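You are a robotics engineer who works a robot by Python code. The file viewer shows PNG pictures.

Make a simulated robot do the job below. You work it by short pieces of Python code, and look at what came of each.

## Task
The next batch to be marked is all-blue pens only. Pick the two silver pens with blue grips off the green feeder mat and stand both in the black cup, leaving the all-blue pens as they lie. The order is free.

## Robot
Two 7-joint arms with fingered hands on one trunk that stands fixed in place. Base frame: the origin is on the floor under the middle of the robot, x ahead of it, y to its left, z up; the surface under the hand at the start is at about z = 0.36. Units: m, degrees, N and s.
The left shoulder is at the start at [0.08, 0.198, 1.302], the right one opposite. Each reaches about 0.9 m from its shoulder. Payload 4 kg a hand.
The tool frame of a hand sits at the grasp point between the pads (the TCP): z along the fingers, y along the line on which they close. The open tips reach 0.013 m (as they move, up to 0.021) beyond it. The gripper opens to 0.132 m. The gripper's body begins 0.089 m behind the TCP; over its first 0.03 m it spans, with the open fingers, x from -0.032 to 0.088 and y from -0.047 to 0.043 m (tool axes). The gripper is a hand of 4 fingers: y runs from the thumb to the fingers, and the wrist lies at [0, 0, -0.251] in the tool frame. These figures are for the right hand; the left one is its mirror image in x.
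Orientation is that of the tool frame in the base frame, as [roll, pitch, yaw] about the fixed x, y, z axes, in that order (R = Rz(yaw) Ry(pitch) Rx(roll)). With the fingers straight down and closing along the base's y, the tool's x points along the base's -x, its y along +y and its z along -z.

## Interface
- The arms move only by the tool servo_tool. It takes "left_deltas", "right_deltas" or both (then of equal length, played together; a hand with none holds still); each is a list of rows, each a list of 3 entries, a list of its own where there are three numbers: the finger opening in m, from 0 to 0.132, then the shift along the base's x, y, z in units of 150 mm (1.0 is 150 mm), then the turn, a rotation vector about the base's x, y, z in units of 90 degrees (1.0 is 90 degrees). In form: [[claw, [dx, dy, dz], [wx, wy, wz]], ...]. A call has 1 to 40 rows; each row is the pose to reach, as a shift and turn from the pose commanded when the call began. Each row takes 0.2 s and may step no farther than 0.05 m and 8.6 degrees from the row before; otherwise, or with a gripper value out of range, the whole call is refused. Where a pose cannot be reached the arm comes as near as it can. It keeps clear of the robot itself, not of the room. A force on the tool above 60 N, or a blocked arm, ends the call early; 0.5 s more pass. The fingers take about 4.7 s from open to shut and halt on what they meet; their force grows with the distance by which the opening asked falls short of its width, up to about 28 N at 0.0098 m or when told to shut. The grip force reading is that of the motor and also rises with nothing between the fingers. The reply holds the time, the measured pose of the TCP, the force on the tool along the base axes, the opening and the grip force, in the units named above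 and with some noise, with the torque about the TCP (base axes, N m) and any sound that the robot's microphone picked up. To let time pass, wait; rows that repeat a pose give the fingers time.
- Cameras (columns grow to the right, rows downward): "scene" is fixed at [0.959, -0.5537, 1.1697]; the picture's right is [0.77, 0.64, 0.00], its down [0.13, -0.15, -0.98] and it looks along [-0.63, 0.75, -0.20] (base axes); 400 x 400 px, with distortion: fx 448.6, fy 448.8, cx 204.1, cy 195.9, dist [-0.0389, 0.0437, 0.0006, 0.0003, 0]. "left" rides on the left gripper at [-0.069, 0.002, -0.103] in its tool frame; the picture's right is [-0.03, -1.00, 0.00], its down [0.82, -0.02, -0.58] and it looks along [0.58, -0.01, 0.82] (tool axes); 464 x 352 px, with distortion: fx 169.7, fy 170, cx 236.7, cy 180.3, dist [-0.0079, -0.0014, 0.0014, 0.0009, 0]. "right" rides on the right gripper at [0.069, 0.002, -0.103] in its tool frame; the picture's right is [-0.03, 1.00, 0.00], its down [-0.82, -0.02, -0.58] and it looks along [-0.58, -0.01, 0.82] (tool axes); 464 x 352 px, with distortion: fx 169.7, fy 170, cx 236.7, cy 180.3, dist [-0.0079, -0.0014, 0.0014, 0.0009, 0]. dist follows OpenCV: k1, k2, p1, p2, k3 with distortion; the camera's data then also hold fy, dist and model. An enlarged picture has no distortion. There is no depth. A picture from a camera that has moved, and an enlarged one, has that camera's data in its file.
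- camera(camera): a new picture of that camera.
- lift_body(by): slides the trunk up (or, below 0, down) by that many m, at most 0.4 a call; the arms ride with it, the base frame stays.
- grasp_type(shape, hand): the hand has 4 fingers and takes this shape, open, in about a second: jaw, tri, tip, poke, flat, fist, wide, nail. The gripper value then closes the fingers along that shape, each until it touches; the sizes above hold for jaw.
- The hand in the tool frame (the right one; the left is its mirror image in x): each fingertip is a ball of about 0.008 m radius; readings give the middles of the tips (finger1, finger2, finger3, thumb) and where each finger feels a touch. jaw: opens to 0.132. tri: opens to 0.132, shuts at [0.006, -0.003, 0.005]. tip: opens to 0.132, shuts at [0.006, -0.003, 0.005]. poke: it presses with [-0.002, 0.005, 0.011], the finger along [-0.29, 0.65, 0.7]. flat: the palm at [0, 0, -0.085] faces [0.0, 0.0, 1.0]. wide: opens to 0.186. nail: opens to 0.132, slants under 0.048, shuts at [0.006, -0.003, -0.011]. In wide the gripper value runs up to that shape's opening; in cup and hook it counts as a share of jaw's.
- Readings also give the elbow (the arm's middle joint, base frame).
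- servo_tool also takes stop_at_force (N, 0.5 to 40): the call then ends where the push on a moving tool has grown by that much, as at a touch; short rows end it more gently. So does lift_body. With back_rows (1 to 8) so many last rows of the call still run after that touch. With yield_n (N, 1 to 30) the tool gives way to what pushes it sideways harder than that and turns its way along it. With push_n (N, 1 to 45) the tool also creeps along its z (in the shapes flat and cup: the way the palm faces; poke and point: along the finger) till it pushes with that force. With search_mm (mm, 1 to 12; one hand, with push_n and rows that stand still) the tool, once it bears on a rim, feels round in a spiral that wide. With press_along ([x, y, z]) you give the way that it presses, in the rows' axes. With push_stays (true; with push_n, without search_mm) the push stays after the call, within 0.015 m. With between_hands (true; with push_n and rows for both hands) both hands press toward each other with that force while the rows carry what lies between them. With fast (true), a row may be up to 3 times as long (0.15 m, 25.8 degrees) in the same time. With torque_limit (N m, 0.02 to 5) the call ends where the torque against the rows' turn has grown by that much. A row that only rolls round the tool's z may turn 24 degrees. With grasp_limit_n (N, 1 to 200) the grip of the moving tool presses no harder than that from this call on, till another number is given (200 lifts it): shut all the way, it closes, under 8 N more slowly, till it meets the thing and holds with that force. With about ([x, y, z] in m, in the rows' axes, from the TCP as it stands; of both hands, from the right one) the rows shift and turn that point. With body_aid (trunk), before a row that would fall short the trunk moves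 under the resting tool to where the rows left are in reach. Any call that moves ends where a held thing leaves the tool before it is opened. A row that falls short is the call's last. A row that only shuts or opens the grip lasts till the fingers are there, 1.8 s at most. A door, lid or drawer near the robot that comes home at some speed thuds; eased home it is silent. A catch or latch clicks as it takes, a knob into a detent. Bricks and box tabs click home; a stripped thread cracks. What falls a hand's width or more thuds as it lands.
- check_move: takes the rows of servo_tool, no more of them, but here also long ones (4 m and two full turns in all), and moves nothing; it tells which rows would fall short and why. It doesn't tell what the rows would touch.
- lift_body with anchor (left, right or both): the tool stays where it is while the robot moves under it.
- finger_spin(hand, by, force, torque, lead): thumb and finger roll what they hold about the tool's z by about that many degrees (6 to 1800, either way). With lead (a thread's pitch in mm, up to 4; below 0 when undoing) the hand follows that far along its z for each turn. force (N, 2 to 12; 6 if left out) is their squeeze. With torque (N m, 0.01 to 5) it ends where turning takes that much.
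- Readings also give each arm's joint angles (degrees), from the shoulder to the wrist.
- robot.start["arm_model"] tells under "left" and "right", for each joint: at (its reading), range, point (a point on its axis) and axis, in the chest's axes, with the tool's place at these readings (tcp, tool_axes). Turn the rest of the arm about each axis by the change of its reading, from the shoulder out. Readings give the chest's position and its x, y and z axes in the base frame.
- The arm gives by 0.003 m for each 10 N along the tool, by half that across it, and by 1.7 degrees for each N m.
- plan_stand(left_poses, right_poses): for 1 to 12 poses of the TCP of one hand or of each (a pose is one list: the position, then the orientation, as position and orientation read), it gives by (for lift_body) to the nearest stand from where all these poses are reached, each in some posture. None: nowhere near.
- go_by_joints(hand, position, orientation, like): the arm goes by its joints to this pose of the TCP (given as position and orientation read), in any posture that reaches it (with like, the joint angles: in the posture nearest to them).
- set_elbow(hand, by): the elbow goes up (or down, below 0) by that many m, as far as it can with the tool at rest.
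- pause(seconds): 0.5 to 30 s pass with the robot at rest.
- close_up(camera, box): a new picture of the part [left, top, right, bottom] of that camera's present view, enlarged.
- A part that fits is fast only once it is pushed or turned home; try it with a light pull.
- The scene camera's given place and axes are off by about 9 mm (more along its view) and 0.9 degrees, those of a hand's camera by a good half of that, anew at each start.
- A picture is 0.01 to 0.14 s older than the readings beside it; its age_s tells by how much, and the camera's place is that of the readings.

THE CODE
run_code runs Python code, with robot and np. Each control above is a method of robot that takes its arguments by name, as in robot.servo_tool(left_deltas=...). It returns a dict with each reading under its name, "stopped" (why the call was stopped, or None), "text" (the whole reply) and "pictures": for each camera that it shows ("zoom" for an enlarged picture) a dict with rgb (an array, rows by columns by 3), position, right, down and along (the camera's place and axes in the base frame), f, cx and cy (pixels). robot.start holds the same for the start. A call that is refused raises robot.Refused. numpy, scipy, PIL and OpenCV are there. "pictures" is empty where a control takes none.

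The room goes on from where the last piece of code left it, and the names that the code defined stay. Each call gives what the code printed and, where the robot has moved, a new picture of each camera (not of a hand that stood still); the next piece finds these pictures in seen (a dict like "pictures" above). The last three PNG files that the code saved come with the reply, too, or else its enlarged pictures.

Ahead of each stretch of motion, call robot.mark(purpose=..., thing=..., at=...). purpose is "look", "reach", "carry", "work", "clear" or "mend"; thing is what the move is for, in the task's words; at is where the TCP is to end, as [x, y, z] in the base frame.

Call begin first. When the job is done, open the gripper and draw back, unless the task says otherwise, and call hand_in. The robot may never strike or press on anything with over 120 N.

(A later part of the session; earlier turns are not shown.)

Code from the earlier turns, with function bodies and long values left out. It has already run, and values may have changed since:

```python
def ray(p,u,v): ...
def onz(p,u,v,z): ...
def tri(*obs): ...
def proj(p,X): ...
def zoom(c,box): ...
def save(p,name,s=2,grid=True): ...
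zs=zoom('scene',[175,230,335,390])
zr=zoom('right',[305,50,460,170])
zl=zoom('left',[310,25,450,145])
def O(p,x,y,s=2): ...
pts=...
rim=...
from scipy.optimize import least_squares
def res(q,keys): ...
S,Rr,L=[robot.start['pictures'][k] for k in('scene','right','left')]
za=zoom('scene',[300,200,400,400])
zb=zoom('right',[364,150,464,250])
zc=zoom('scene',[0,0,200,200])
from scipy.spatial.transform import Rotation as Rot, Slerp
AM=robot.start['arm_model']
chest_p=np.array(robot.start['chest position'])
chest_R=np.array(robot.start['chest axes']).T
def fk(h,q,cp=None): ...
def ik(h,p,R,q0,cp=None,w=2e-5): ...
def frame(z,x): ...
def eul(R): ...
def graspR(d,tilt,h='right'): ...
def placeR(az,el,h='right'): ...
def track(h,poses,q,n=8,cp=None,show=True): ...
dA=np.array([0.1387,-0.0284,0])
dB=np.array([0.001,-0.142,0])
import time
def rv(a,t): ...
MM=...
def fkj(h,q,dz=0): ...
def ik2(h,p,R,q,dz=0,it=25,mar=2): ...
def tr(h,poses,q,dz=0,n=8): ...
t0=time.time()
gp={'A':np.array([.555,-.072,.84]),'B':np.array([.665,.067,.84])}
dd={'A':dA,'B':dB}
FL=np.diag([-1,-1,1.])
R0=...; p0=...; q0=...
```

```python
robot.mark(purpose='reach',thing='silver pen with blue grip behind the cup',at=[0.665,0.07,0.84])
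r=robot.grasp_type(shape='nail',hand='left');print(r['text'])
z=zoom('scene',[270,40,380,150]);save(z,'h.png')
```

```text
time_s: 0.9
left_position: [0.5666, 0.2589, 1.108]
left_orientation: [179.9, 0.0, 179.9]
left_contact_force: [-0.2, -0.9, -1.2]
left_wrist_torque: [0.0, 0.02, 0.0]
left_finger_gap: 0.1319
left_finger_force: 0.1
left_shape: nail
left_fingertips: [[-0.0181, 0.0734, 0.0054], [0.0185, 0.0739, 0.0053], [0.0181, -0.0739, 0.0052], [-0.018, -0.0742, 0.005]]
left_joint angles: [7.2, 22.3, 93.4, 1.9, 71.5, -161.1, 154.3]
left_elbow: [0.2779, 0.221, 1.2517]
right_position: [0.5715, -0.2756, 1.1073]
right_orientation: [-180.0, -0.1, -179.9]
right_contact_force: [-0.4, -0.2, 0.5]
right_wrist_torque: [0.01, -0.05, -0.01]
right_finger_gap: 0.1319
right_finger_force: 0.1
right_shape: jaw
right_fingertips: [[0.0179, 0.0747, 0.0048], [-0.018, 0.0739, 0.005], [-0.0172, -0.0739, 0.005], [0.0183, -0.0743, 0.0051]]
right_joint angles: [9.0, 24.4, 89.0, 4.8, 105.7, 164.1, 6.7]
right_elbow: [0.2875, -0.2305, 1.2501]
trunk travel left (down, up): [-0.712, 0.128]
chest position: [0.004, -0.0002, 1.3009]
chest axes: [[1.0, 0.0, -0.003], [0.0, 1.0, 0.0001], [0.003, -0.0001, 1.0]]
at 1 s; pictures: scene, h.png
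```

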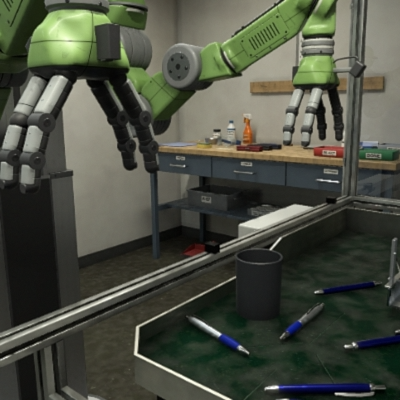

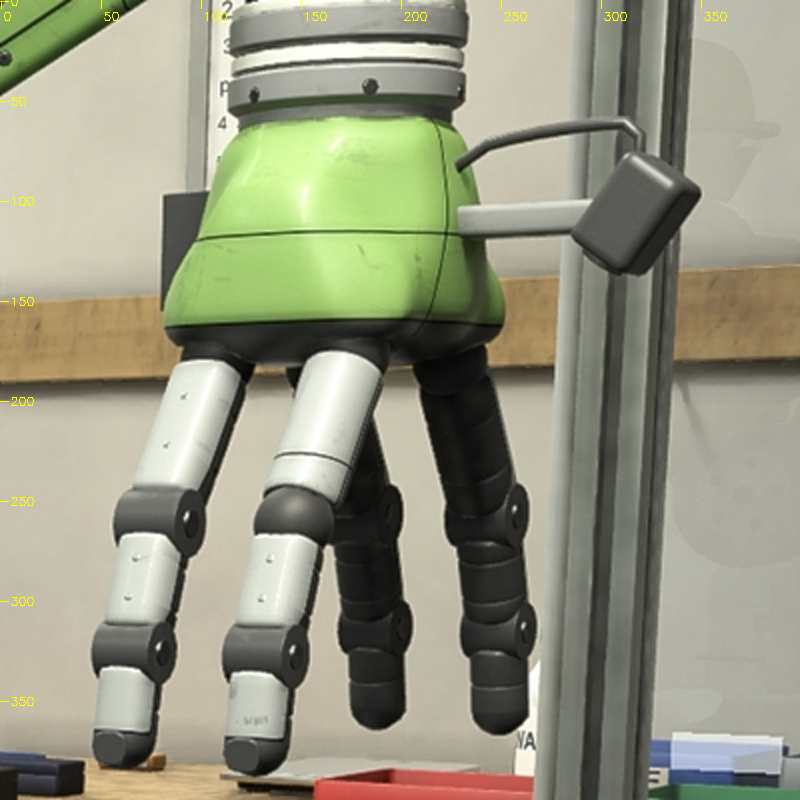

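```python
CMD=[np.array([0.5666,0.2588,1.1079]),Rot.from_euler('xyz',[179.9,0.05,179.9],degrees=True).as_matrix()]
def row(p,R,g):
    return [float(g),((np.array(p)-CMD[0])/0.15).tolist(),(Rot.from_matrix(R@CMD[1].T).as_rotvec()/(np.pi/2)).tolist()]
from scipy.interpolate import CubicSpline, PchipInterpolator
from scipy.spatial.transform import RotationSpline
def path(wps,n=None,vs=0.03,va=6.5):
    P=np.array([CMD[0]]+[np.array(w[0],float) for w in wps]);Rs=Rot.from_matrix([CMD[1]]+[w[1] for w in wps])
    seg=[max(np.linalg.norm(P[i+1]-P[i])/vs,np.degrees((Rs[i+1]*Rs[i].inv()).magnitude())/va,1e-3) for i in range(len(wps))]
    T=np.r_[0,np.cumsum(seg)]
    if n is None:n=max(3,int(np.ceil(T[-1]*1.25))+1)
    u=np.linspace(0,1,n+1)[1:];a=0.2
    s=np.where(u<a,u*u/(2*a),np.where(u>1-a,1-a-(1-u)**2/(2*a),u-a/2))/(1-a)*T[-1];s=np.clip(s,0,T[-1])
    pp=PchipInterpolator(T,P)(s);rr=Slerp(T,Rs)(s).as_matrix()
    return list(zip(pp,rr))
def meas(r):return np.array(r['left_position']),Rot.from_euler('xyz',r['left_orientation'],degrees=True).as_matrix()
def brief(r):
    print('\n'.join(l for l in r['text'].split('\n') if not l.startswith('right_') and not l.startswith('chest axes')))
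def go(ps,g,**kw):
    global last
    gs=g if hasattr(g,'__len__') else [g]*len(ps)
    r=robot.servo_tool(left_deltas=[row(p,R,x) for (p,R),x in zip(ps,gs)],**kw);last=r
    if r['stopped'] or 'push_n' in kw: CMD[0]=meas(r)[0];CMD[1]=ps[-1][1] if np.degrees(Rot.from_matrix(meas(r)[1]@ps[-1][1].T).magnitude())<1 else meas(r)[1]
    else: CMD[0],CMD[1]=np.array(ps[-1][0]),ps[-1][1]
    brief(r);return r
def chk(ps,g=0.024):
    print(robot.check_move(left_deltas=[row(p,R,g) for p,R in ps])['text'])
RB=graspR(dB,20,'left')@FL
ps=path([([0.665,0.095,0.965],RB)],n=20)
chk(ps)
print(tr('left',[(CMD[0],CMD[1])]+ps[3::4],np.array(r['left_joint angles']),n=3))
```

```text
every row is in reach
left fingertips at the last pose, as now bent (base frame): [[0.738, 0.077, 0.967], [0.738, 0.111, 0.954], [0.59, 0.11, 0.954], [0.59, 0.076, 0.967]]
(array([[   5.81764169,   20.20911947,   86.94003027,   11.30826444,
          72.45573918, -159.32402713,  144.14454632],
       [   3.54278323,   19.72277359,   72.49543788,   27.02994109,
          74.40048495, -155.1439775 ,  123.10635863],
       [   1.54256068,   25.2178718 ,   54.46917944,   37.76454439,
          74.87301489, -148.95040965,   99.71503733],
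       [  -0.49362636,   35.54176102,   34.52932213,   41.94405615,
          72.76479442, -139.92406955,   72.82459696],
       [  -1.59998166,   42.69478438,   24.03052539,   40.66974293,
          70.38161397, -133.86510149,   57.57075048]]), np.float64(5.420013391162773e-06), np.float64(96.72924951634735))
at 1 s; pictures: scene
```

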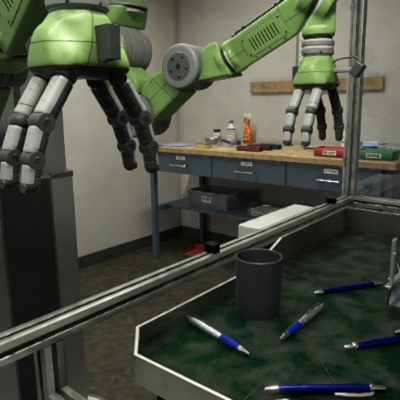

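```python
robot.mark(purpose='reach',thing='silver pen with blue grip behind the cup',at=[0.665,0.09,0.972])
ps=path([([0.665,0.09,0.972],RB)],n=19)
r=go(ps,0.024)
z=zoom('scene',[230,130,400,350]);save(z,'h.png')
zl1=zoom('left',[130,20,340,230]);save(zl1,'zl.png')
```

```text
time_s: 5.8
left_position: [0.6635, 0.0898, 0.973]
left_orientation: [-179.8, 20.2, 90.6]
left_contact_force: [-0.3, 0.2, -0.6]
left_wrist_torque: [0.0, -0.01, -0.02]
left_finger_gap: 0.0228
left_finger_force: 0.1
left_shape: nail
left_fingertips: [[-0.0187, 0.0194, -0.0108], [0.0177, 0.02, -0.0109], [0.0182, -0.0197, -0.0107], [-0.0181, -0.0196, -0.0108]]
left_joint angles: [-2.1, 37.7, 40.8, 26.4, 67.1, -129.1, 54.1]
left_elbow: [0.3565, 0.1907, 1.1658]
left joints allow a turn about the tool's z of: [240.0, -130.0]
trunk travel left (down, up): [-0.712, 0.128]
chest position: [0.0048, -0.0014, 1.2985]
at 6 s; pictures: scene, left, h.png, zl.png
```

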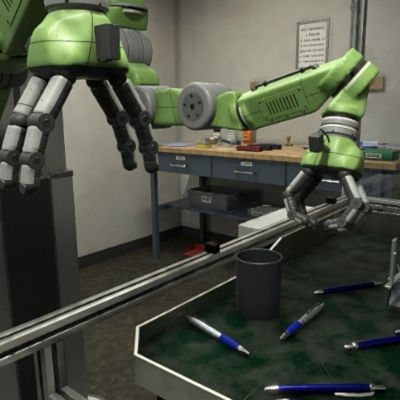

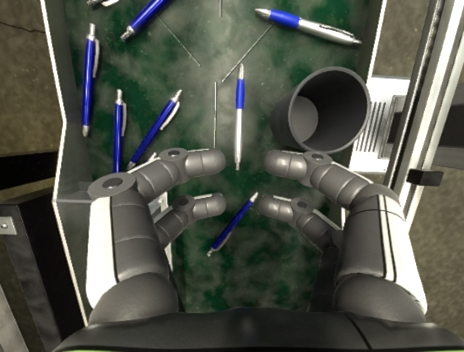

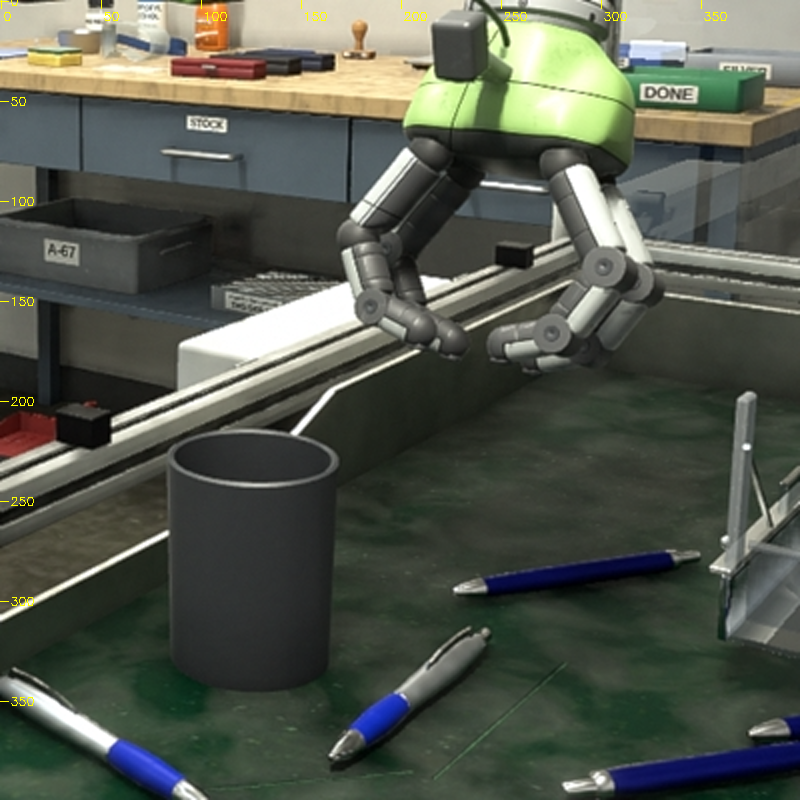

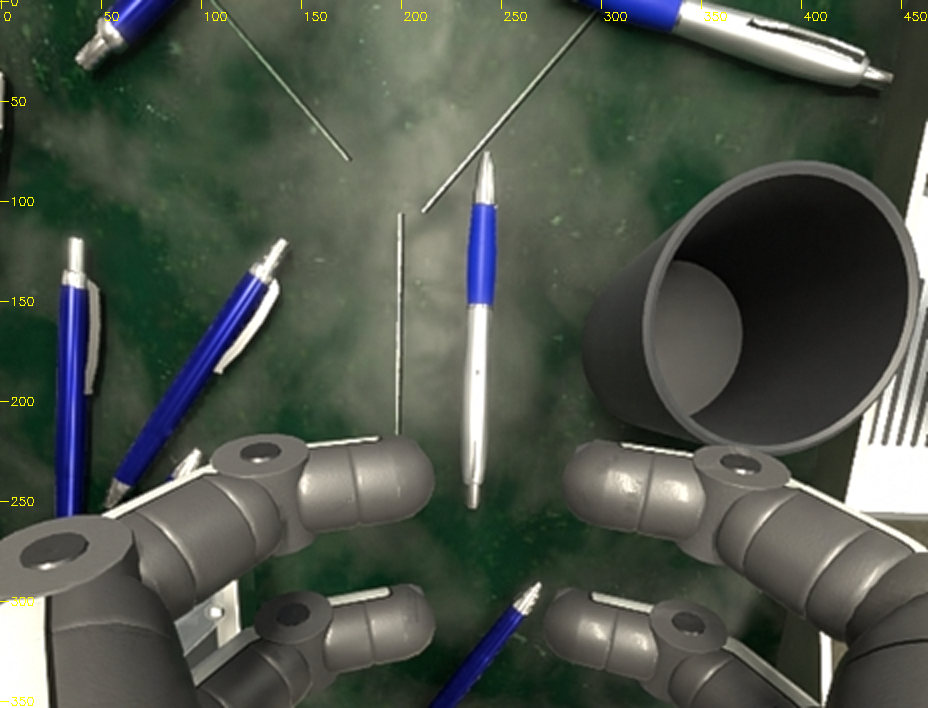

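```python
pc,Rc=meas(r)
def tool(X,pc=pc,Rc=Rc):return (Rc.T@(np.array(X)-pc)).round(4)
def onplane(p,u,v,X0,n):
    o,d=ray(p,u,v);return o+d*((X0-o)@n)/(d@n)
print('DIP cap f1',tool(tri(O(z,552,333),O(zl1,260,452))[0]),'PIP cap',tool(tri(O(z,604,267),O(zl1,54,551))[0]),'DIP thumb',tool(tri(O(z,371,307),O(zl1,740,463))[0]))
for n,(x,y) in dict(dip=(260,452),pip=(54,551),dipT=(740,463)).items():
    print(n,tool(onplane(*O(zl1,x,y),pc+Rc[:,0]*-0.030,Rc[:,0])))
for t in r['left_fingertips']:print(t,(proj(zl1,pc+Rc@np.array(t))*2).round(0))
more={'B_tip':(487,152),'B_end':(472,508),'B_g2':(481,304),'A_end':(893,79),'A_g2':(678,16)}
for k,v in more.items():print(k,tri(*pts[k],O(zl1,*v)),onz(*O(zl1,*v),0.843).round(4))
for n,(x,y) in dict(b5e=(283,241),b5t=(108,506),b6e=(77,238),b1t=(540,583),b2e=(80,65)).items(): print(n,onz(*O(zl1,x,y),0.842).round(3))
rim['m']=(zl1,[(642,330),(670,238),(730,182),(805,160),(880,190),(918,280),(890,380),(830,435),(770,453),(665,405)])
s=least_squares(res,[.5,0,.95,.04],args=('rlm',));print(s.x,np.abs(s.fun).max())
zf=zoom('scene',[275,150,385,245]);save(zf,'zf.png')
save(seen['left'],'l.png')
```

```text
DIP cap f1 [-0.0257  0.0377 -0.0205] PIP cap [-0.0265  0.0532 -0.0497] DIP thumb [-0.0258 -0.0426 -0.0185]
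dip [-0.03    0.0336 -0.028 ]
pip [-0.03    0.0483 -0.0528]
dipT [-0.03   -0.0362 -0.0279]
[-0.0187, 0.0194, -0.0108] [379. 468.]
[0.0177, 0.02, -0.0109] [388. 617.]
[0.0182, -0.0197, -0.0107] [569. 622.]
[-0.0181, -0.0196, -0.0108] [594. 476.]
B_tip (array([ 0.6642, -0.0298,  0.8422]), [0.0014, 0.0031, 0.0031]) [ 0.6625 -0.0268  0.843 ]
B_end (array([0.6645, 0.1104, 0.8444]), [0.0013, 0.0023, 0.0016, 0.0022]) [0.6636 0.1127 0.843 ]
B_g2 (array([0.664 , 0.0253, 0.8444]), [0.0014, 0.0018, 0.0027, 0.0028]) [0.6627 0.0276 0.843 ]
A_end (array([ 0.5118, -0.0615,  0.8402]), [0.0019, 0.0032, 0.002, 0.0046]) [ 0.511  -0.0563  0.843 ]
A_g2 (array([ 0.5955, -0.0786,  0.8408]), [0.0012, 0.0032, 0.0021, 0.0046]) [ 0.5945 -0.0727  0.843 ]
b5e [0.743 0.007 0.842]
b5t [0.826 0.117 0.842]
b6e [0.824 0.009 0.842]
b1t [0.631 0.148 0.842]
b2e [ 0.815 -0.05   0.842]
[0.58426186 0.03643982 0.92879334 0.03736305] 0.004084502037401419
at 6 s; pictures: zf.png, l.png
```

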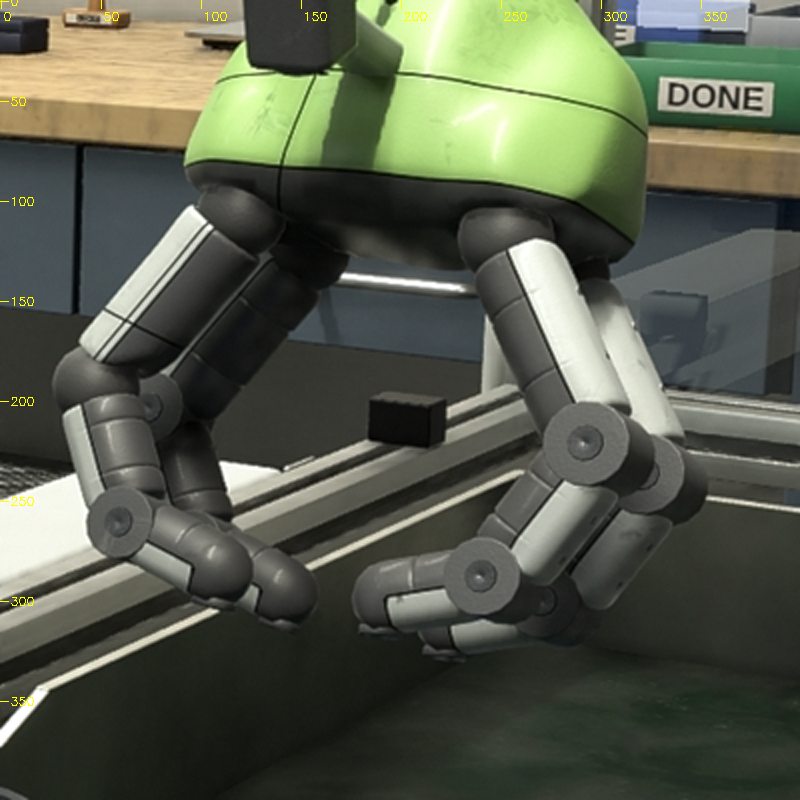

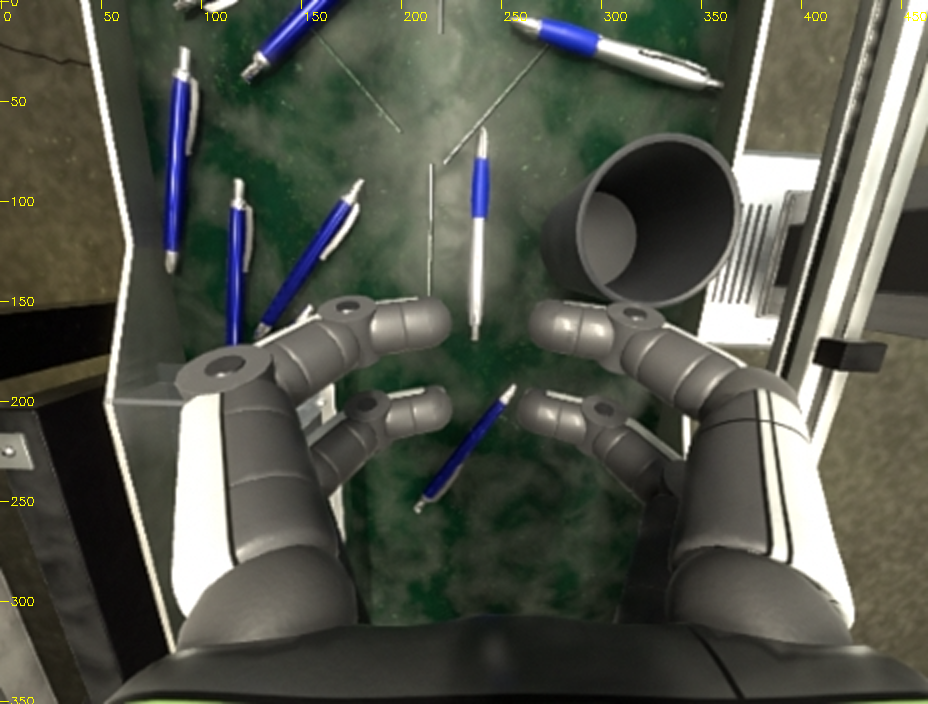

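```python
r1=r;zl1_pose=meas(r)
robot.mark(purpose='reach',thing='silver pen with blue grip behind the cup',at=[0.672,0.074,0.85])
r=robot.grasp_type(shape='jaw',hand='left')
RB0=graspR(dB,0,'left')@FL
RB4=rv(np.array([0,1.,0]),np.radians(4))@RB0
print(RB4[:,2])
ps=path([([0.672,0.074,0.955],RB4)],n=16)
r=go(ps,0.028);r2=r
z2=zoom('scene',[265,150,385,265]);save(z2,'h.png')
zl2=zoom('left',[130,20,380,230]);save(zl2,'zl.png')
```

```text
[-0.06975647  0.         -0.99756405]
time_s: 10.6
left_position: [0.6714, 0.073, 0.9561]
left_orientation: [-176.0, 0.1, 90.4]
left_contact_force: [0.0, 0.3, -0.7]
left_wrist_torque: [-0.02, -0.02, -0.03]
left_finger_gap: 0.0281
left_finger_force: 0.1
left_shape: jaw
left_fingertips: [[-0.018, 0.0212, 0.0047], [0.0186, 0.022, 0.0049], [0.0185, -0.022, 0.0052], [-0.0178, -0.0211, 0.0054]]
left_joint angles: [-11.5, 55.4, 22.4, 20.0, 45.9, -126.7, 57.0]
left_elbow: [0.3823, 0.1343, 1.2058]
left joints allow a turn about the tool's z of: [230.0, -120.0]
trunk travel left (down, up): [-0.712, 0.128]
chest position: [0.005, -0.0017, 1.2985]
at 11 s; pictures: scene, left, h.png, zl.png
```

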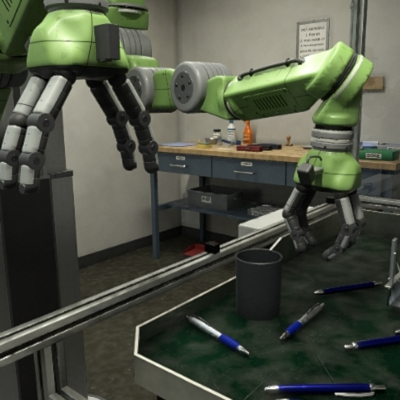

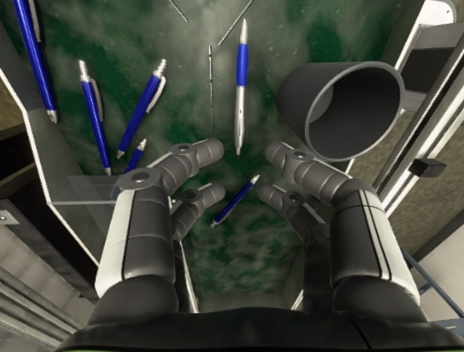

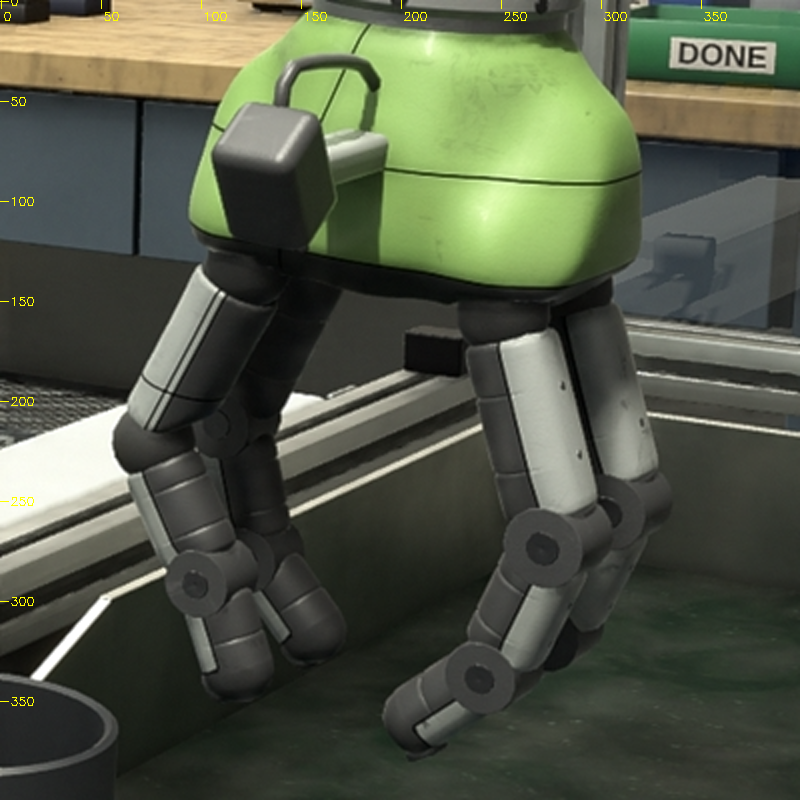

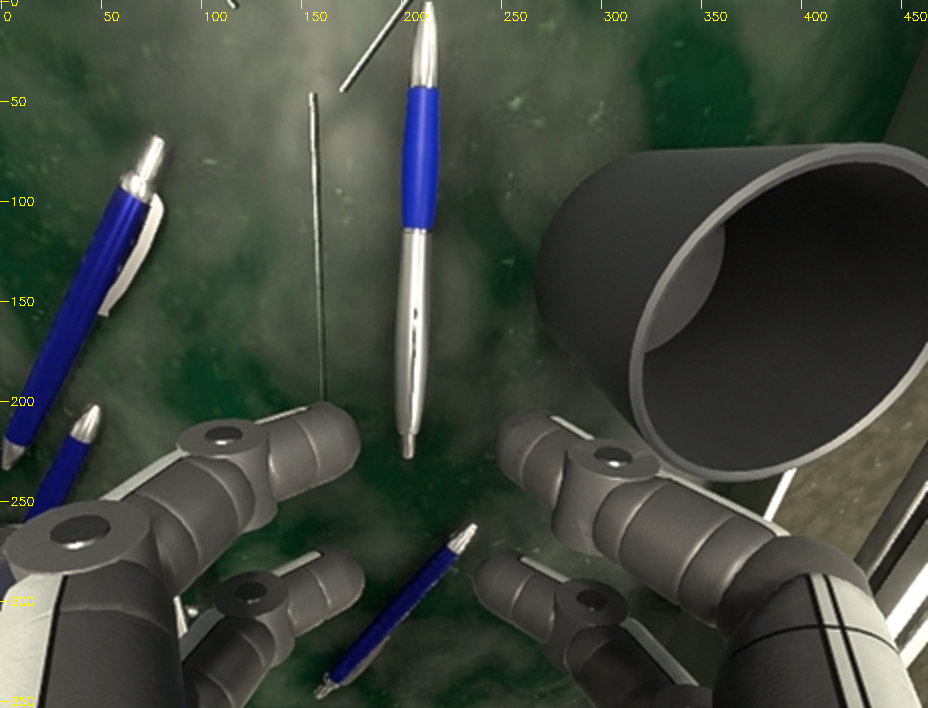

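```python
camid={id(zs):'s',id(za):'s',id(z):'s',id(zf):'s',id(z2):'s',id(S):'s',id(zc):'s',id(zr):'r',id(Rr):'r',id(zb):'r',id(zl):'l',id(L):'l',id(zl1):'l',id(zl2):'l'}
obs={k:list(v) for k,v in pts.items() if k!='cup'}
for k,v in more.items():obs[k].append(O(zl1,*v))
obs['B_tip'].append(O(zl2,428,1));obs['B_end'].append(O(zl2,408,457));obs['B_g2'].append(O(zl2,417,229))
obs['B_g1']=[O(zs,562,513),O(zl,561,151),O(zl1,484,204),O(zl2,424,88)]
obs['b1t']=[O(za,419,369),O(zs,694,313),O(L,603,136),O(zl1,540,583),O(zl2,476,525)]
obs['b5e']=[O(za,541,587),O(zl1,283,241),O(zl2,159,138)]
obs['m1']=[O(zs,638,562),O(zl,583,45),O(zl1,423,212),O(zl2,343,91)]
obs['m2']=[O(zs,667,570),O(zl1,401,213),O(zl2,313,93)]
obs['m3']=[O(zs,706,623),O(zl1,350,160),O(zl2,237,7)]
def corr(p,c):
    q=dict(p);B=np.c_[p['right'],p['down'],p['along']];B2=B@Rot.from_rotvec(c[3:]).as_matrix()
    q['position']=p['position']+B@c[:3];q['right'],q['down'],q['along']=B2.T;return q
def W(r,t):
    p,R=meas(r);return p+R@np.array(t)
known=[]
for t,xy in zip(r1['left_fingertips'],[(391,478),(397,622),(582,628),(605,483)]):known.append((W(r1,t),O(zl1,*xy)))
for t,xy in zip(r2['left_fingertips'],[(325,439),(333,579),(506,585),(533,446)]):known.append((W(r2,t),O(zl2,*xy)))
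for i,xy in{0:(417,719),2:(312,630),3:(238,667)}.items():known.append((W(r2,r2['left_fingertips'][i]),O(z2,*xy)))
for i,xy in{0:(389,596),2:(282,591),3:(217,570)}.items():known.append((W(r1,r1['left_fingertips'][i]),O(zf,*xy)))
rim['n']=(zl2,[(629,375),(650,290),(700,215),(780,160),(860,143),(900,398),(820,458),(740,480),(680,468)])
names=list(obs);X0=np.array([tri(*obs[k])[0] for k in names])
def unpack(x):return dict(s=x[:6],r=x[6:12],l=x[12:18]),x[18:22],x[22:].reshape(-1,3)
def rayres(X,o,C,sig):
    p=corr(o[0],C[camid[id(o[0])]]);oo,d=ray(p,o[1],o[2]);v=X-oo;return (v-d*(v@d))/sig
def F(x):
    C,cup,X=unpack(x);rr=[]
    for k,(a,b) in dict(s=(.007,.012),r=(.004,.007),l=(.004,.007)).items():rr+=[C[k][:3]/a,C[k][3:]/b]
    for k,Xi in zip(names,X):
        for o in obs[k]:rr.append(rayres(Xi,o,C,.001))
    for Xi,o in known:rr.append(rayres(Xi,o,C,.0008))
    for k,(p,l) in rim.items():
        pp=corr(p,C[camid[id(p)]])
        for xx,yy in l:
            P=onz(*O(pp,xx,yy),cup[2]);rr.append([(np.hypot(*(P[:2]-cup[:2]))-cup[3])/(.004 if k=='s' else .0015)])
    return np.concatenate(rr)
sol=least_squares(F,np.r_[np.zeros(18),.5846,.035,.929,.0375,X0.ravel()],x_scale=.001)
C,cup,X=unpack(sol.x);print({k:v.round(4) for k,v in C.items()},cup.round(4),np.sqrt(np.mean(sol.fun**2)),np.abs(sol.fun).max())
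PT=dict(zip(names,X))
for k in names:print(k,PT[k].round(4))
cz2,cl2=corr(z2,C['s']),corr(zl2,C['l'])
for n,a,b in[('dip f1',(478,679),(224,434)),('pip f1',(543,548),(80,531)),('dip th',(195,583),(612,457)),('pip th',(154,436),(795,600))]:
    T=tri(O(cz2,*a),O(cl2,*b));print(n,tool(T[0],*meas(r2)),T[1])
for xy in[(428,1),(417,229),(413,330),(409,432),(408,457),(399,330),(430,330),(402,240),(431,240),(396,410),(424,410)]:print(xy,onz(*O(cl2,*xy),PT['B_g2'][2]).round(4))
```

```text
{'s': array([ 0.0016,  0.0006,  0.0123, -0.0039,  0.0045,  0.0026]), 'r': array([ 0.0039, -0.0009,  0.0004,  0.0016, -0.0015,  0.0079]), 'l': array([-0.0023, -0.0012, -0.0006, -0.0045, -0.0008, -0.0075])} [0.5862 0.0387 0.9291 0.0373] 0.4511257974578992 1.7513247687212778
A_tip [ 0.6527 -0.0875  0.8408]
A_end [ 0.5143 -0.0587  0.8403]
A_g1 [ 0.6339 -0.0838  0.8408]
A_g2 [ 0.5976 -0.0757  0.8407]
B_tip [ 0.666  -0.028   0.8412]
B_end [0.6657 0.1128 0.8429]
B_g2 [0.6656 0.0277 0.8436]
B_g1 [ 0.6662 -0.009   0.8433]
b1t [0.6321 0.148  0.8418]
b5e [0.7458 0.0068 0.8421]
m1 [ 0.6904 -0.0074  0.8355]
m2 [ 0.6993 -0.0066  0.8357]
m3 [ 0.7198 -0.0247  0.8354]
dip f1 [-0.0259  0.0372 -0.01  ] [0.0004, 0.0004]
pip f1 [-0.0264  0.0474 -0.0421] [0.0007, 0.0007]
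dip th [-0.0262 -0.0305 -0.0144] [0.0002, 0.0002]
pip th [-0.0207 -0.0475 -0.0444] [0.0003, 0.0003]
(428, 1) [ 0.6656 -0.0278  0.8436]
(417, 229) [0.6657 0.0277 0.8436]
(413, 330) [0.6654 0.0603 0.8436]
(409, 432) [0.6651 0.1006 0.8436]
(408, 457) [0.665  0.1119 0.8436]
(399, 330) [0.6706 0.0604 0.8436]
(430, 330) [0.6592 0.0602 0.8436]
(402, 240) [0.6706 0.0311 0.8436]
(431, 240) [0.6608 0.0308 0.8436]
(396, 410) [0.6707 0.0912 0.8436]
(424, 410) [0.6595 0.0911 0.8436]
at 11 s; pictures: none, as the robot has not moved
```

```python
robot.mark(purpose='reach',thing='silver pen with blue grip behind the cup',at=[0.670,0.0875,0.85])
r=go(path([([0.6708,0.088,0.893],RB4)],n=6),0.028);r3=r
z3=zoom('scene',[230,200,380,350]);save(z3,'h.png')
zl3=zoom('left',[170,0,420,230]);save(zl3,'zl.png')
cl3=corr(zl3,C['l'])
for k in('B_g2','B_end'):print(k,proj(cl3,PT[k])*2)
```

```text
time_s: 12.3
left_position: [0.6701, 0.0878, 0.8912]
left_orientation: [-176.0, 0.1, 90.4]
left_contact_force: [0.0, -0.4, 0.0]
left_wrist_torque: [0.02, 0.03, 0.0]
left_finger_gap: 0.0281
left_finger_force: 0.0
left_shape: jaw
left_fingertips: [[-0.018, 0.0212, 0.0047], [0.0186, 0.022, 0.0049], [0.0185, -0.022, 0.0052], [-0.0178, -0.0211, 0.0054]]
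left_joint angles: [-10.2, 55.3, 13.6, 22.0, 39.6, -116.1, 49.4]
left_elbow: [0.3839, 0.1432, 1.1783]
left joints allow a turn about the tool's z of: [220.0, -130.0]
trunk travel left (down, up): [-0.712, 0.128]
chest position: [0.0051, -0.0017, 1.2985]
B_g2 [308.50066879 241.23774093]
B_end [291.61744039 528.04112972]
at 12 s; pictures: scene, left, h.png, zl.png
```

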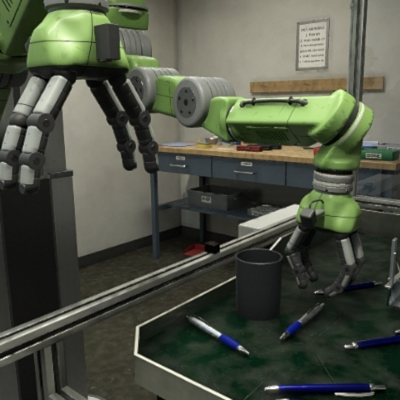

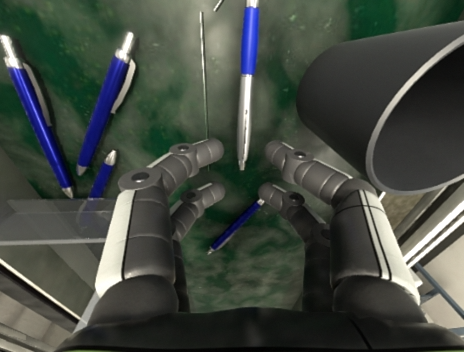

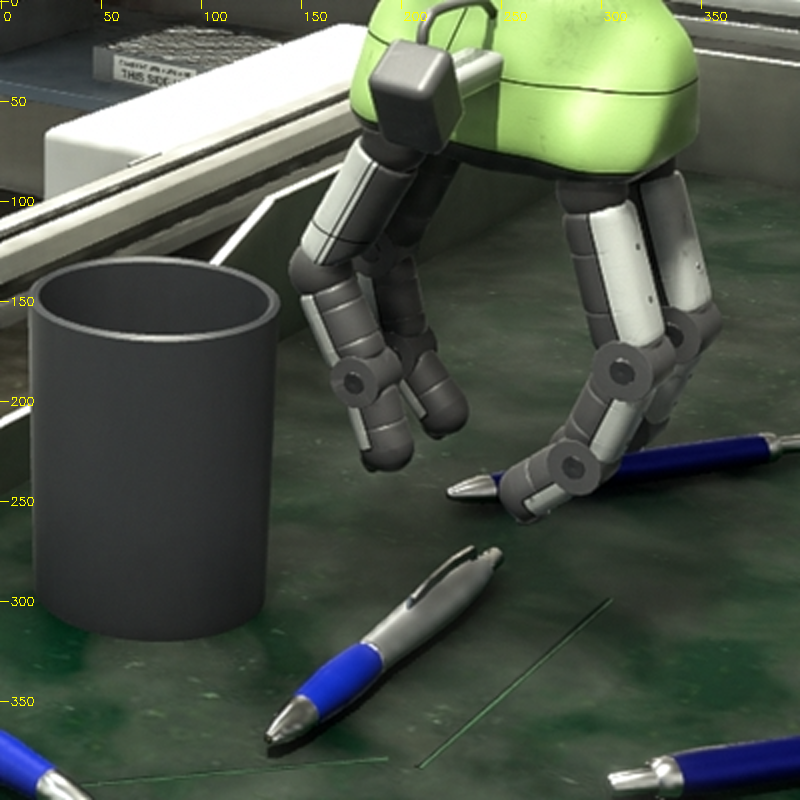

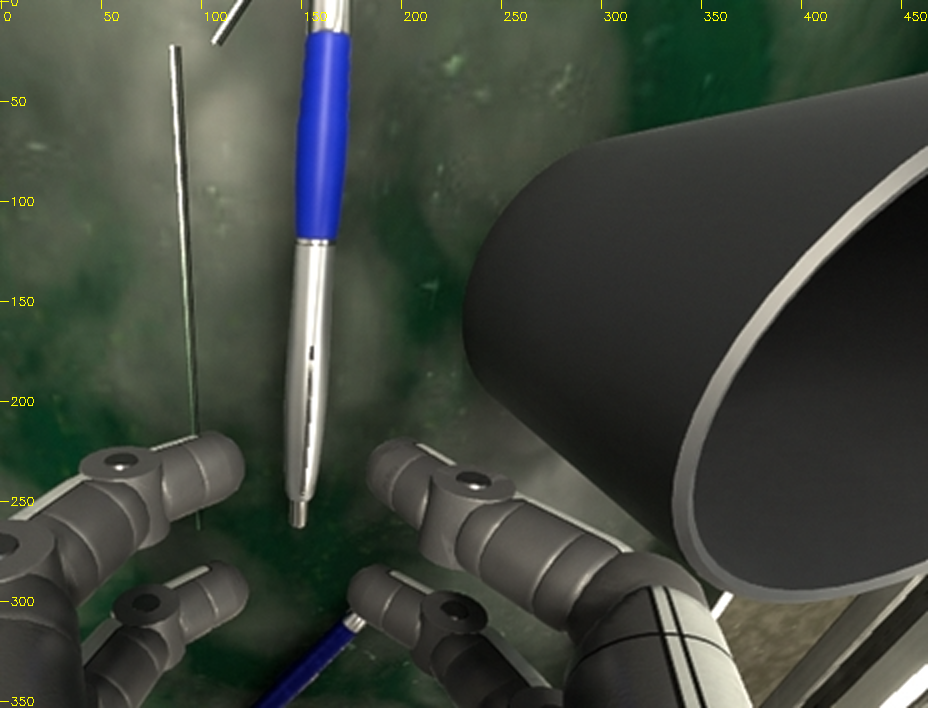

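```python
zk=zoom('left',[325,155,405,225]);save(zk,'zk.png')
for xy in[(328,32),(316,241),(308,380),(300,497),(298,527),(287,380),(329,380)]:print(xy,onz(*O(cl3,*xy),.8425).round(4))
print('m2',onz(*O(cl3,175,46),.8356),'m1',onz(*O(cl3,216,44),.8356))
RP=np.array([onz(*O(cl3,*xy),cup[2]) for xy in[(672,505),(690,415),(760,295),(850,203),(926,147),(690,568),(735,597),(800,604),(900,587)]])
s=least_squares(lambda c:np.hypot(*(RP[:,:2]-c).T)-.0373,[.586,.038]);print(s.x,s.fun.round(4))
kn=W(r3,[-0.018,-0.0475,-0.044]);print(kn,np.hypot(*(kn[:2]-s.x))-.0373-.0105)
for t in r3['left_fingertips']:print(W(r3,t).round(4))
print(zl3['position'],W(r3,[-0.069,0.002,-0.103]),seen['left']['position'],zk['position'])
print(tool(zl3['position'],*meas(r3)),tool(zl2['position'],*meas(r2)),tool(zl1['position'],*meas(r1)))
```

```text
(328, 32) [ 0.664  -0.0099  0.8425]
(316, 241) [0.6637 0.0275 0.8425]
(308, 380) [0.6635 0.0621 0.8425]
(300, 497) [0.6637 0.1006 0.8425]
(298, 527) [0.6637 0.1124 0.8425]
(287, 380) [0.6697 0.0622 0.8425]
(329, 380) [0.6573 0.0619 0.8425]
m2 [ 0.69672224 -0.00731193  0.8356    ] m1 [ 0.68776206 -0.00806872  0.8356    ]
[0.58423298 0.03831839] [-0.0005  0.0001  0.0009  0.0005 -0.0001 -0.0002 -0.0002 -0.0001  0.0014]
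[0.62591116 0.06957348 0.93843759] 0.004295593298169658
[0.691  0.0699 0.8851]
[0.6916 0.1065 0.8847]
[0.6477 0.1061 0.8875]
[0.6488 0.0698 0.8873]
[0.68   0.02   0.9938] [0.67976028 0.01904496 0.99392986] [0.68   0.02   0.9938] [0.68   0.02   0.9938]
[-0.068   0.0023 -0.1029] [-0.0678  0.0042 -0.1017] [-0.0672  0.0039 -0.1022]
at 12 s; pictures: zk.png
```

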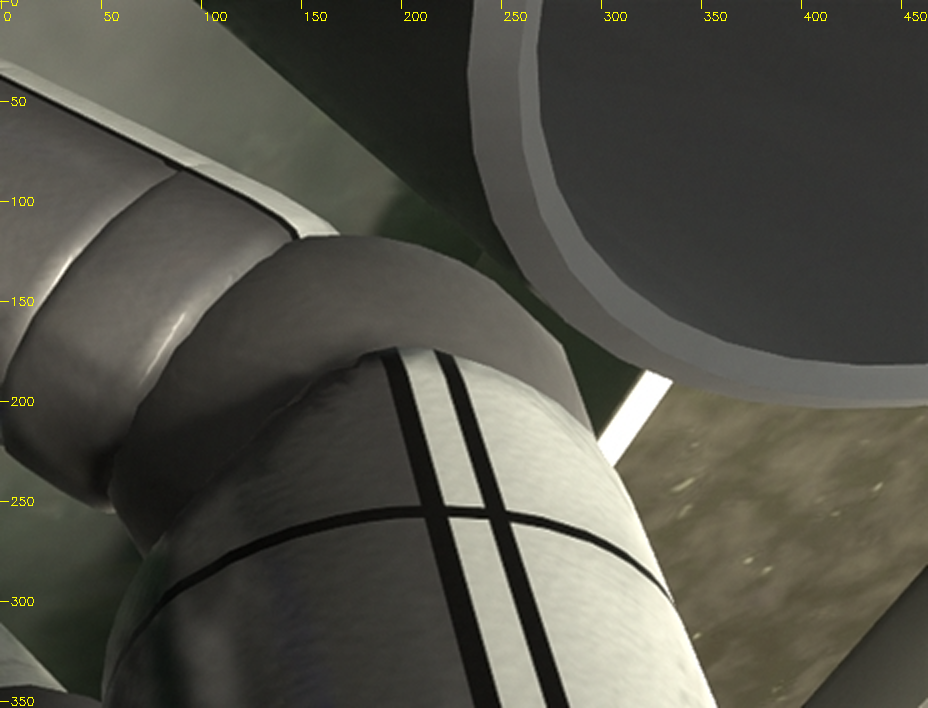

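```python
ps=[(np.array([0.6693,0.088,zz]),RB4) for zz in(0.883,0.872,0.862,0.856,0.853,0.8515,0.850,0.8488,0.8476)]
r=go(ps,0.028,stop_at_force=2.0);r4=r
z4=zoom('scene',[250,260,350,360]);save(z4,'h.png')
zl4=zoom('left',[160,60,400,240]);save(zl4,'zl.png')
```

```text
time_s: 15.4
left_position: [0.672, 0.0868, 0.8494]
left_orientation: [-176.2, 0.1, 90.5]
left_contact_force: [0.1, 0.2, 1.8]
left_wrist_torque: [0.06, -0.04, 0.01]
left_finger_gap: 0.0275
left_finger_force: 0.1
left_shape: jaw
left_fingertips: [[-0.018, 0.0212, 0.0047], [0.018, 0.0201, 0.0051], [0.0185, -0.022, 0.0052], [-0.0178, -0.0211, 0.0054]]
left_touch: [[-0.0177, 0.0213, 0.0142], [0.0186, 0.0203, 0.0147], -, -]
left_joint angles: [-10.2, 64.0, -1.1, 19.3, 33.3, -103.6, 42.9]
left_elbow: [0.3919, 0.1412, 1.1812]
left joints allow a turn about the tool's z of: [210.0, -130.0]
trunk travel left (down, up): [-0.709, 0.131]
chest position: [0.0046, -0.0017, 1.2984]
stopped in row 9 (left hand): the force on the tool changed by as much as was asked; the commanded pose now lies on the row's line, as far along as the tool got
at 15 s; pictures: scene, left, h.png, zl.png
```

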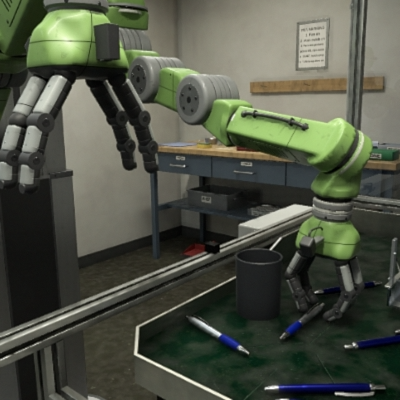

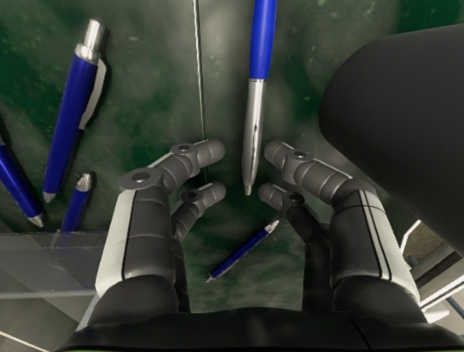

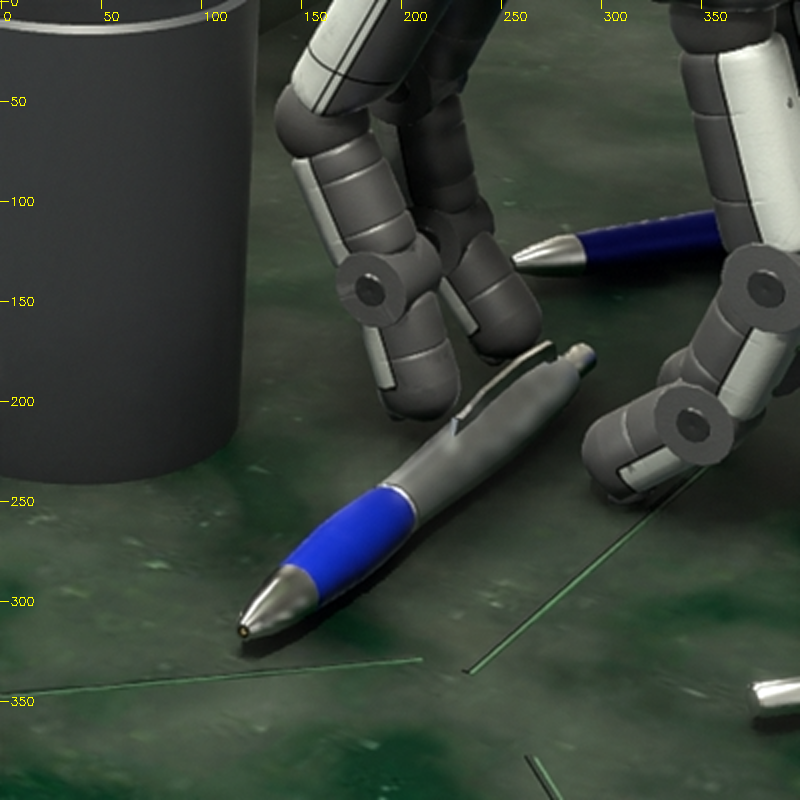

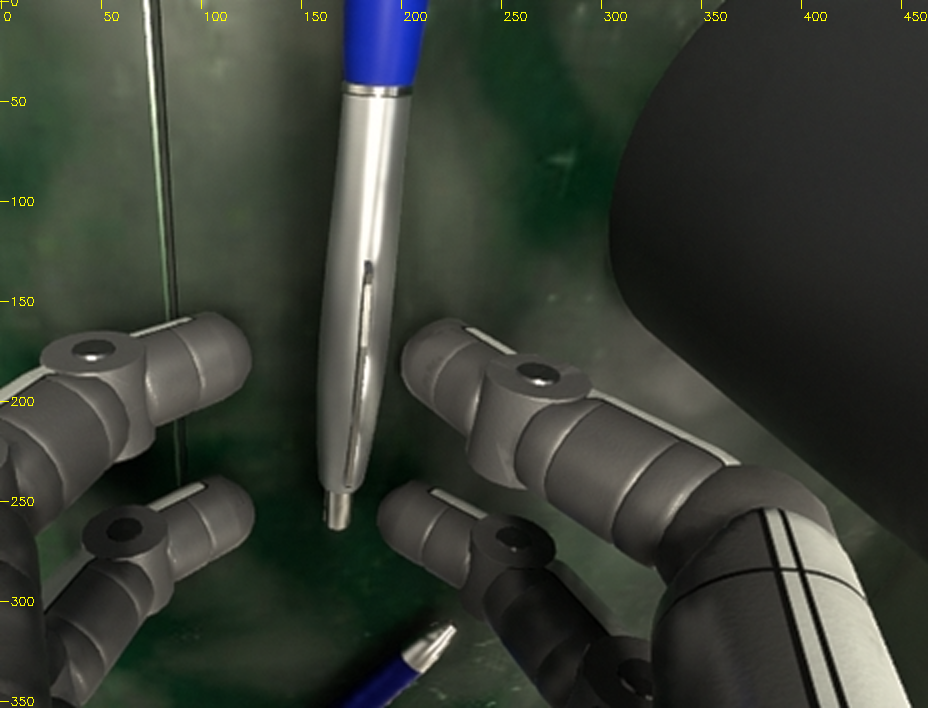

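```python
p=CMD[0].copy()
ps=[(p+np.array([-0.0025*s,-0.0012*s,0.0003]),CMD[1]) for s in(0.05,0.35,0.7,1,1,1)]
r=go(ps,0.0,grasp_limit_n=6);r5=r
z5=zoom('scene',[250,260,350,360]);save(z5,'h.png')
zl5=zoom('left',[160,60,400,240]);save(zl5,'zl.png')
```

```text
time_s: 17.9
left_position: [0.6663, 0.0861, 0.8518]
left_orientation: [-175.9, 0.1, 90.4]
left_contact_force: [0.5, 0.6, 1.2]
left_mean force: [0.15, 0.18, 1.54]
left_wrist_torque: [0.01, -0.01, -0.05]
left_finger_gap: 0.0058
left_finger_force: 5.0
left_shape: jaw
left_fingertips: [[-0.0182, 0.0118, 0.0047], [0.018, 0.0055, 0.0037], [0.0181, -0.0048, 0.0032], [-0.0189, -0.0113, 0.0045]]
left_touch: [[-0.0193, 0.0054, 0.007], [0.0178, 0.0029, 0.0095], [0.0177, -0.0008, 0.0104], [-0.0184, -0.0068, 0.0068]]
left_joint angles: [-10.3, 59.2, 4.3, 20.9, 34.7, -106.7, 44.6]
left_elbow: [0.3867, 0.1407, 1.1743]
left joints allow a turn about the tool's z of: [210.0, -130.0]
trunk travel left (down, up): [-0.709, 0.131]
chest position: [0.0049, -0.0016, 1.2984]
at 18 s; pictures: scene, left, h.png, zl.png
```

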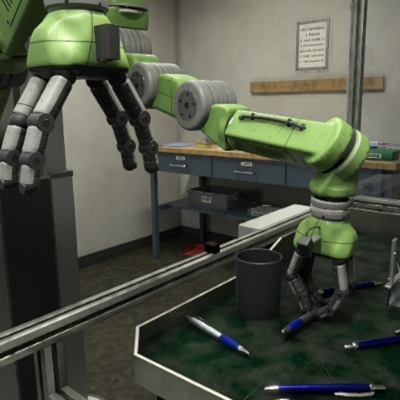

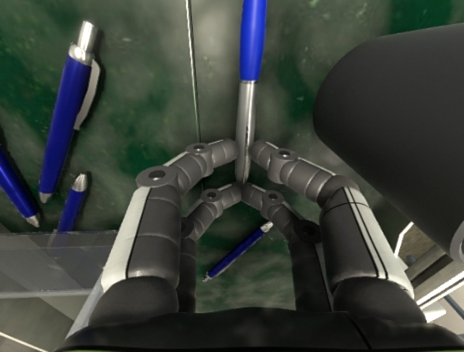

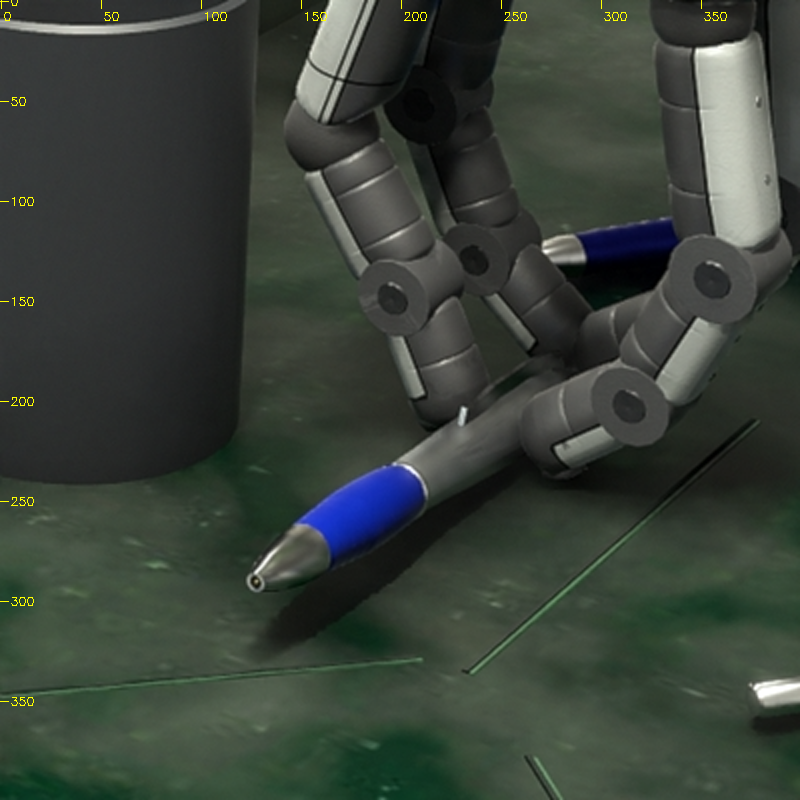

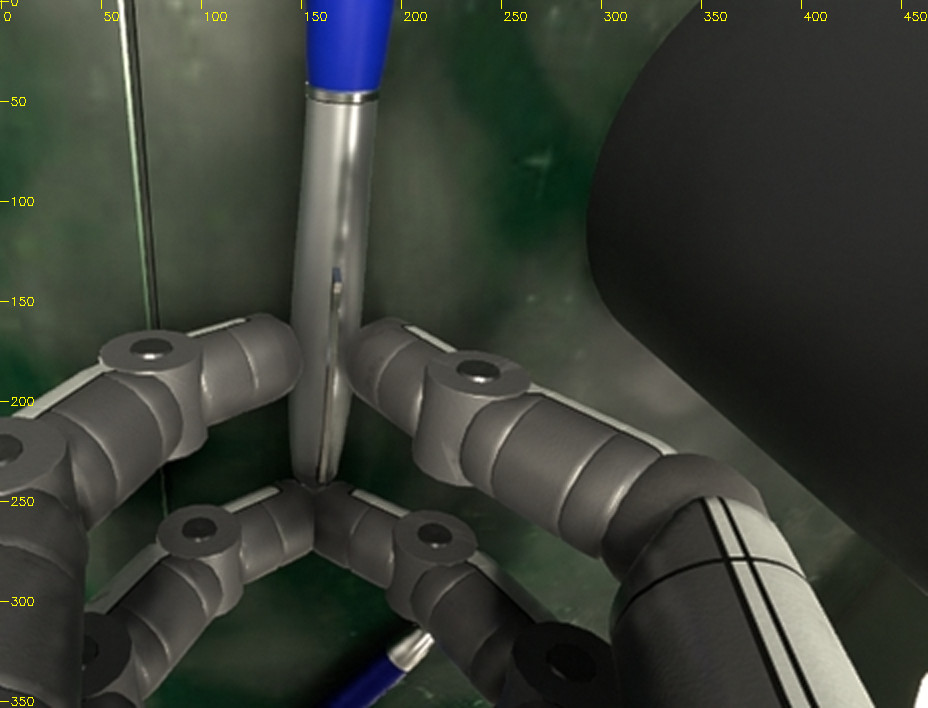

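```python
robot.mark(purpose='carry',thing='silver pen with blue grip, to the black cup',at=[0.585,0.04,0.96])
p=CMD[0].copy()
ps=[(p+np.array([dx,0,dz]),CMD[1]) for dx,dz in((0.0005,.004),(.002,.012),(.003,.02),(.004,.032),(.005,.048),(.005,.066),(.005,.084),(.005,.098),(.005,.105))]
r=go(ps,0.0);r6=r
z6=zoom('scene',[230,170,380,320]);save(z6,'h.png')
zl6=zoom('left',[130,0,400,240]);save(zl6,'zl.png')
```

```text
time_s: 20.2
left_position: [0.6706, 0.0884, 0.9563]
left_orientation: [-175.9, 0.1, 90.4]
left_contact_force: [0.0, 0.2, 0.6]
left_wrist_torque: [0.01, 0.01, 0.03]
left_finger_gap: 0.0066
left_finger_force: 5.9
left_shape: jaw
left_fingertips: [[-0.0187, 0.01, 0.0044], [0.018, 0.0055, 0.0037], [0.0175, -0.0049, 0.0028], [-0.0182, -0.0119, 0.0053]]
left_touch: [[-0.0197, 0.0062, 0.0071], -, -, [-0.0198, -0.0065, 0.0071]]
left_joint angles: [-10.1, 53.4, 26.9, 17.2, 45.5, -126.3, 55.2]
left_elbow: [0.383, 0.1445, 1.2038]
left joints allow a turn about the tool's z of: [230.0, -120.0]
trunk travel left (down, up): [-0.709, 0.131]
chest position: [0.005, -0.0017, 1.2984]
at 20 s; pictures: scene, left, h.png, zl.png
```

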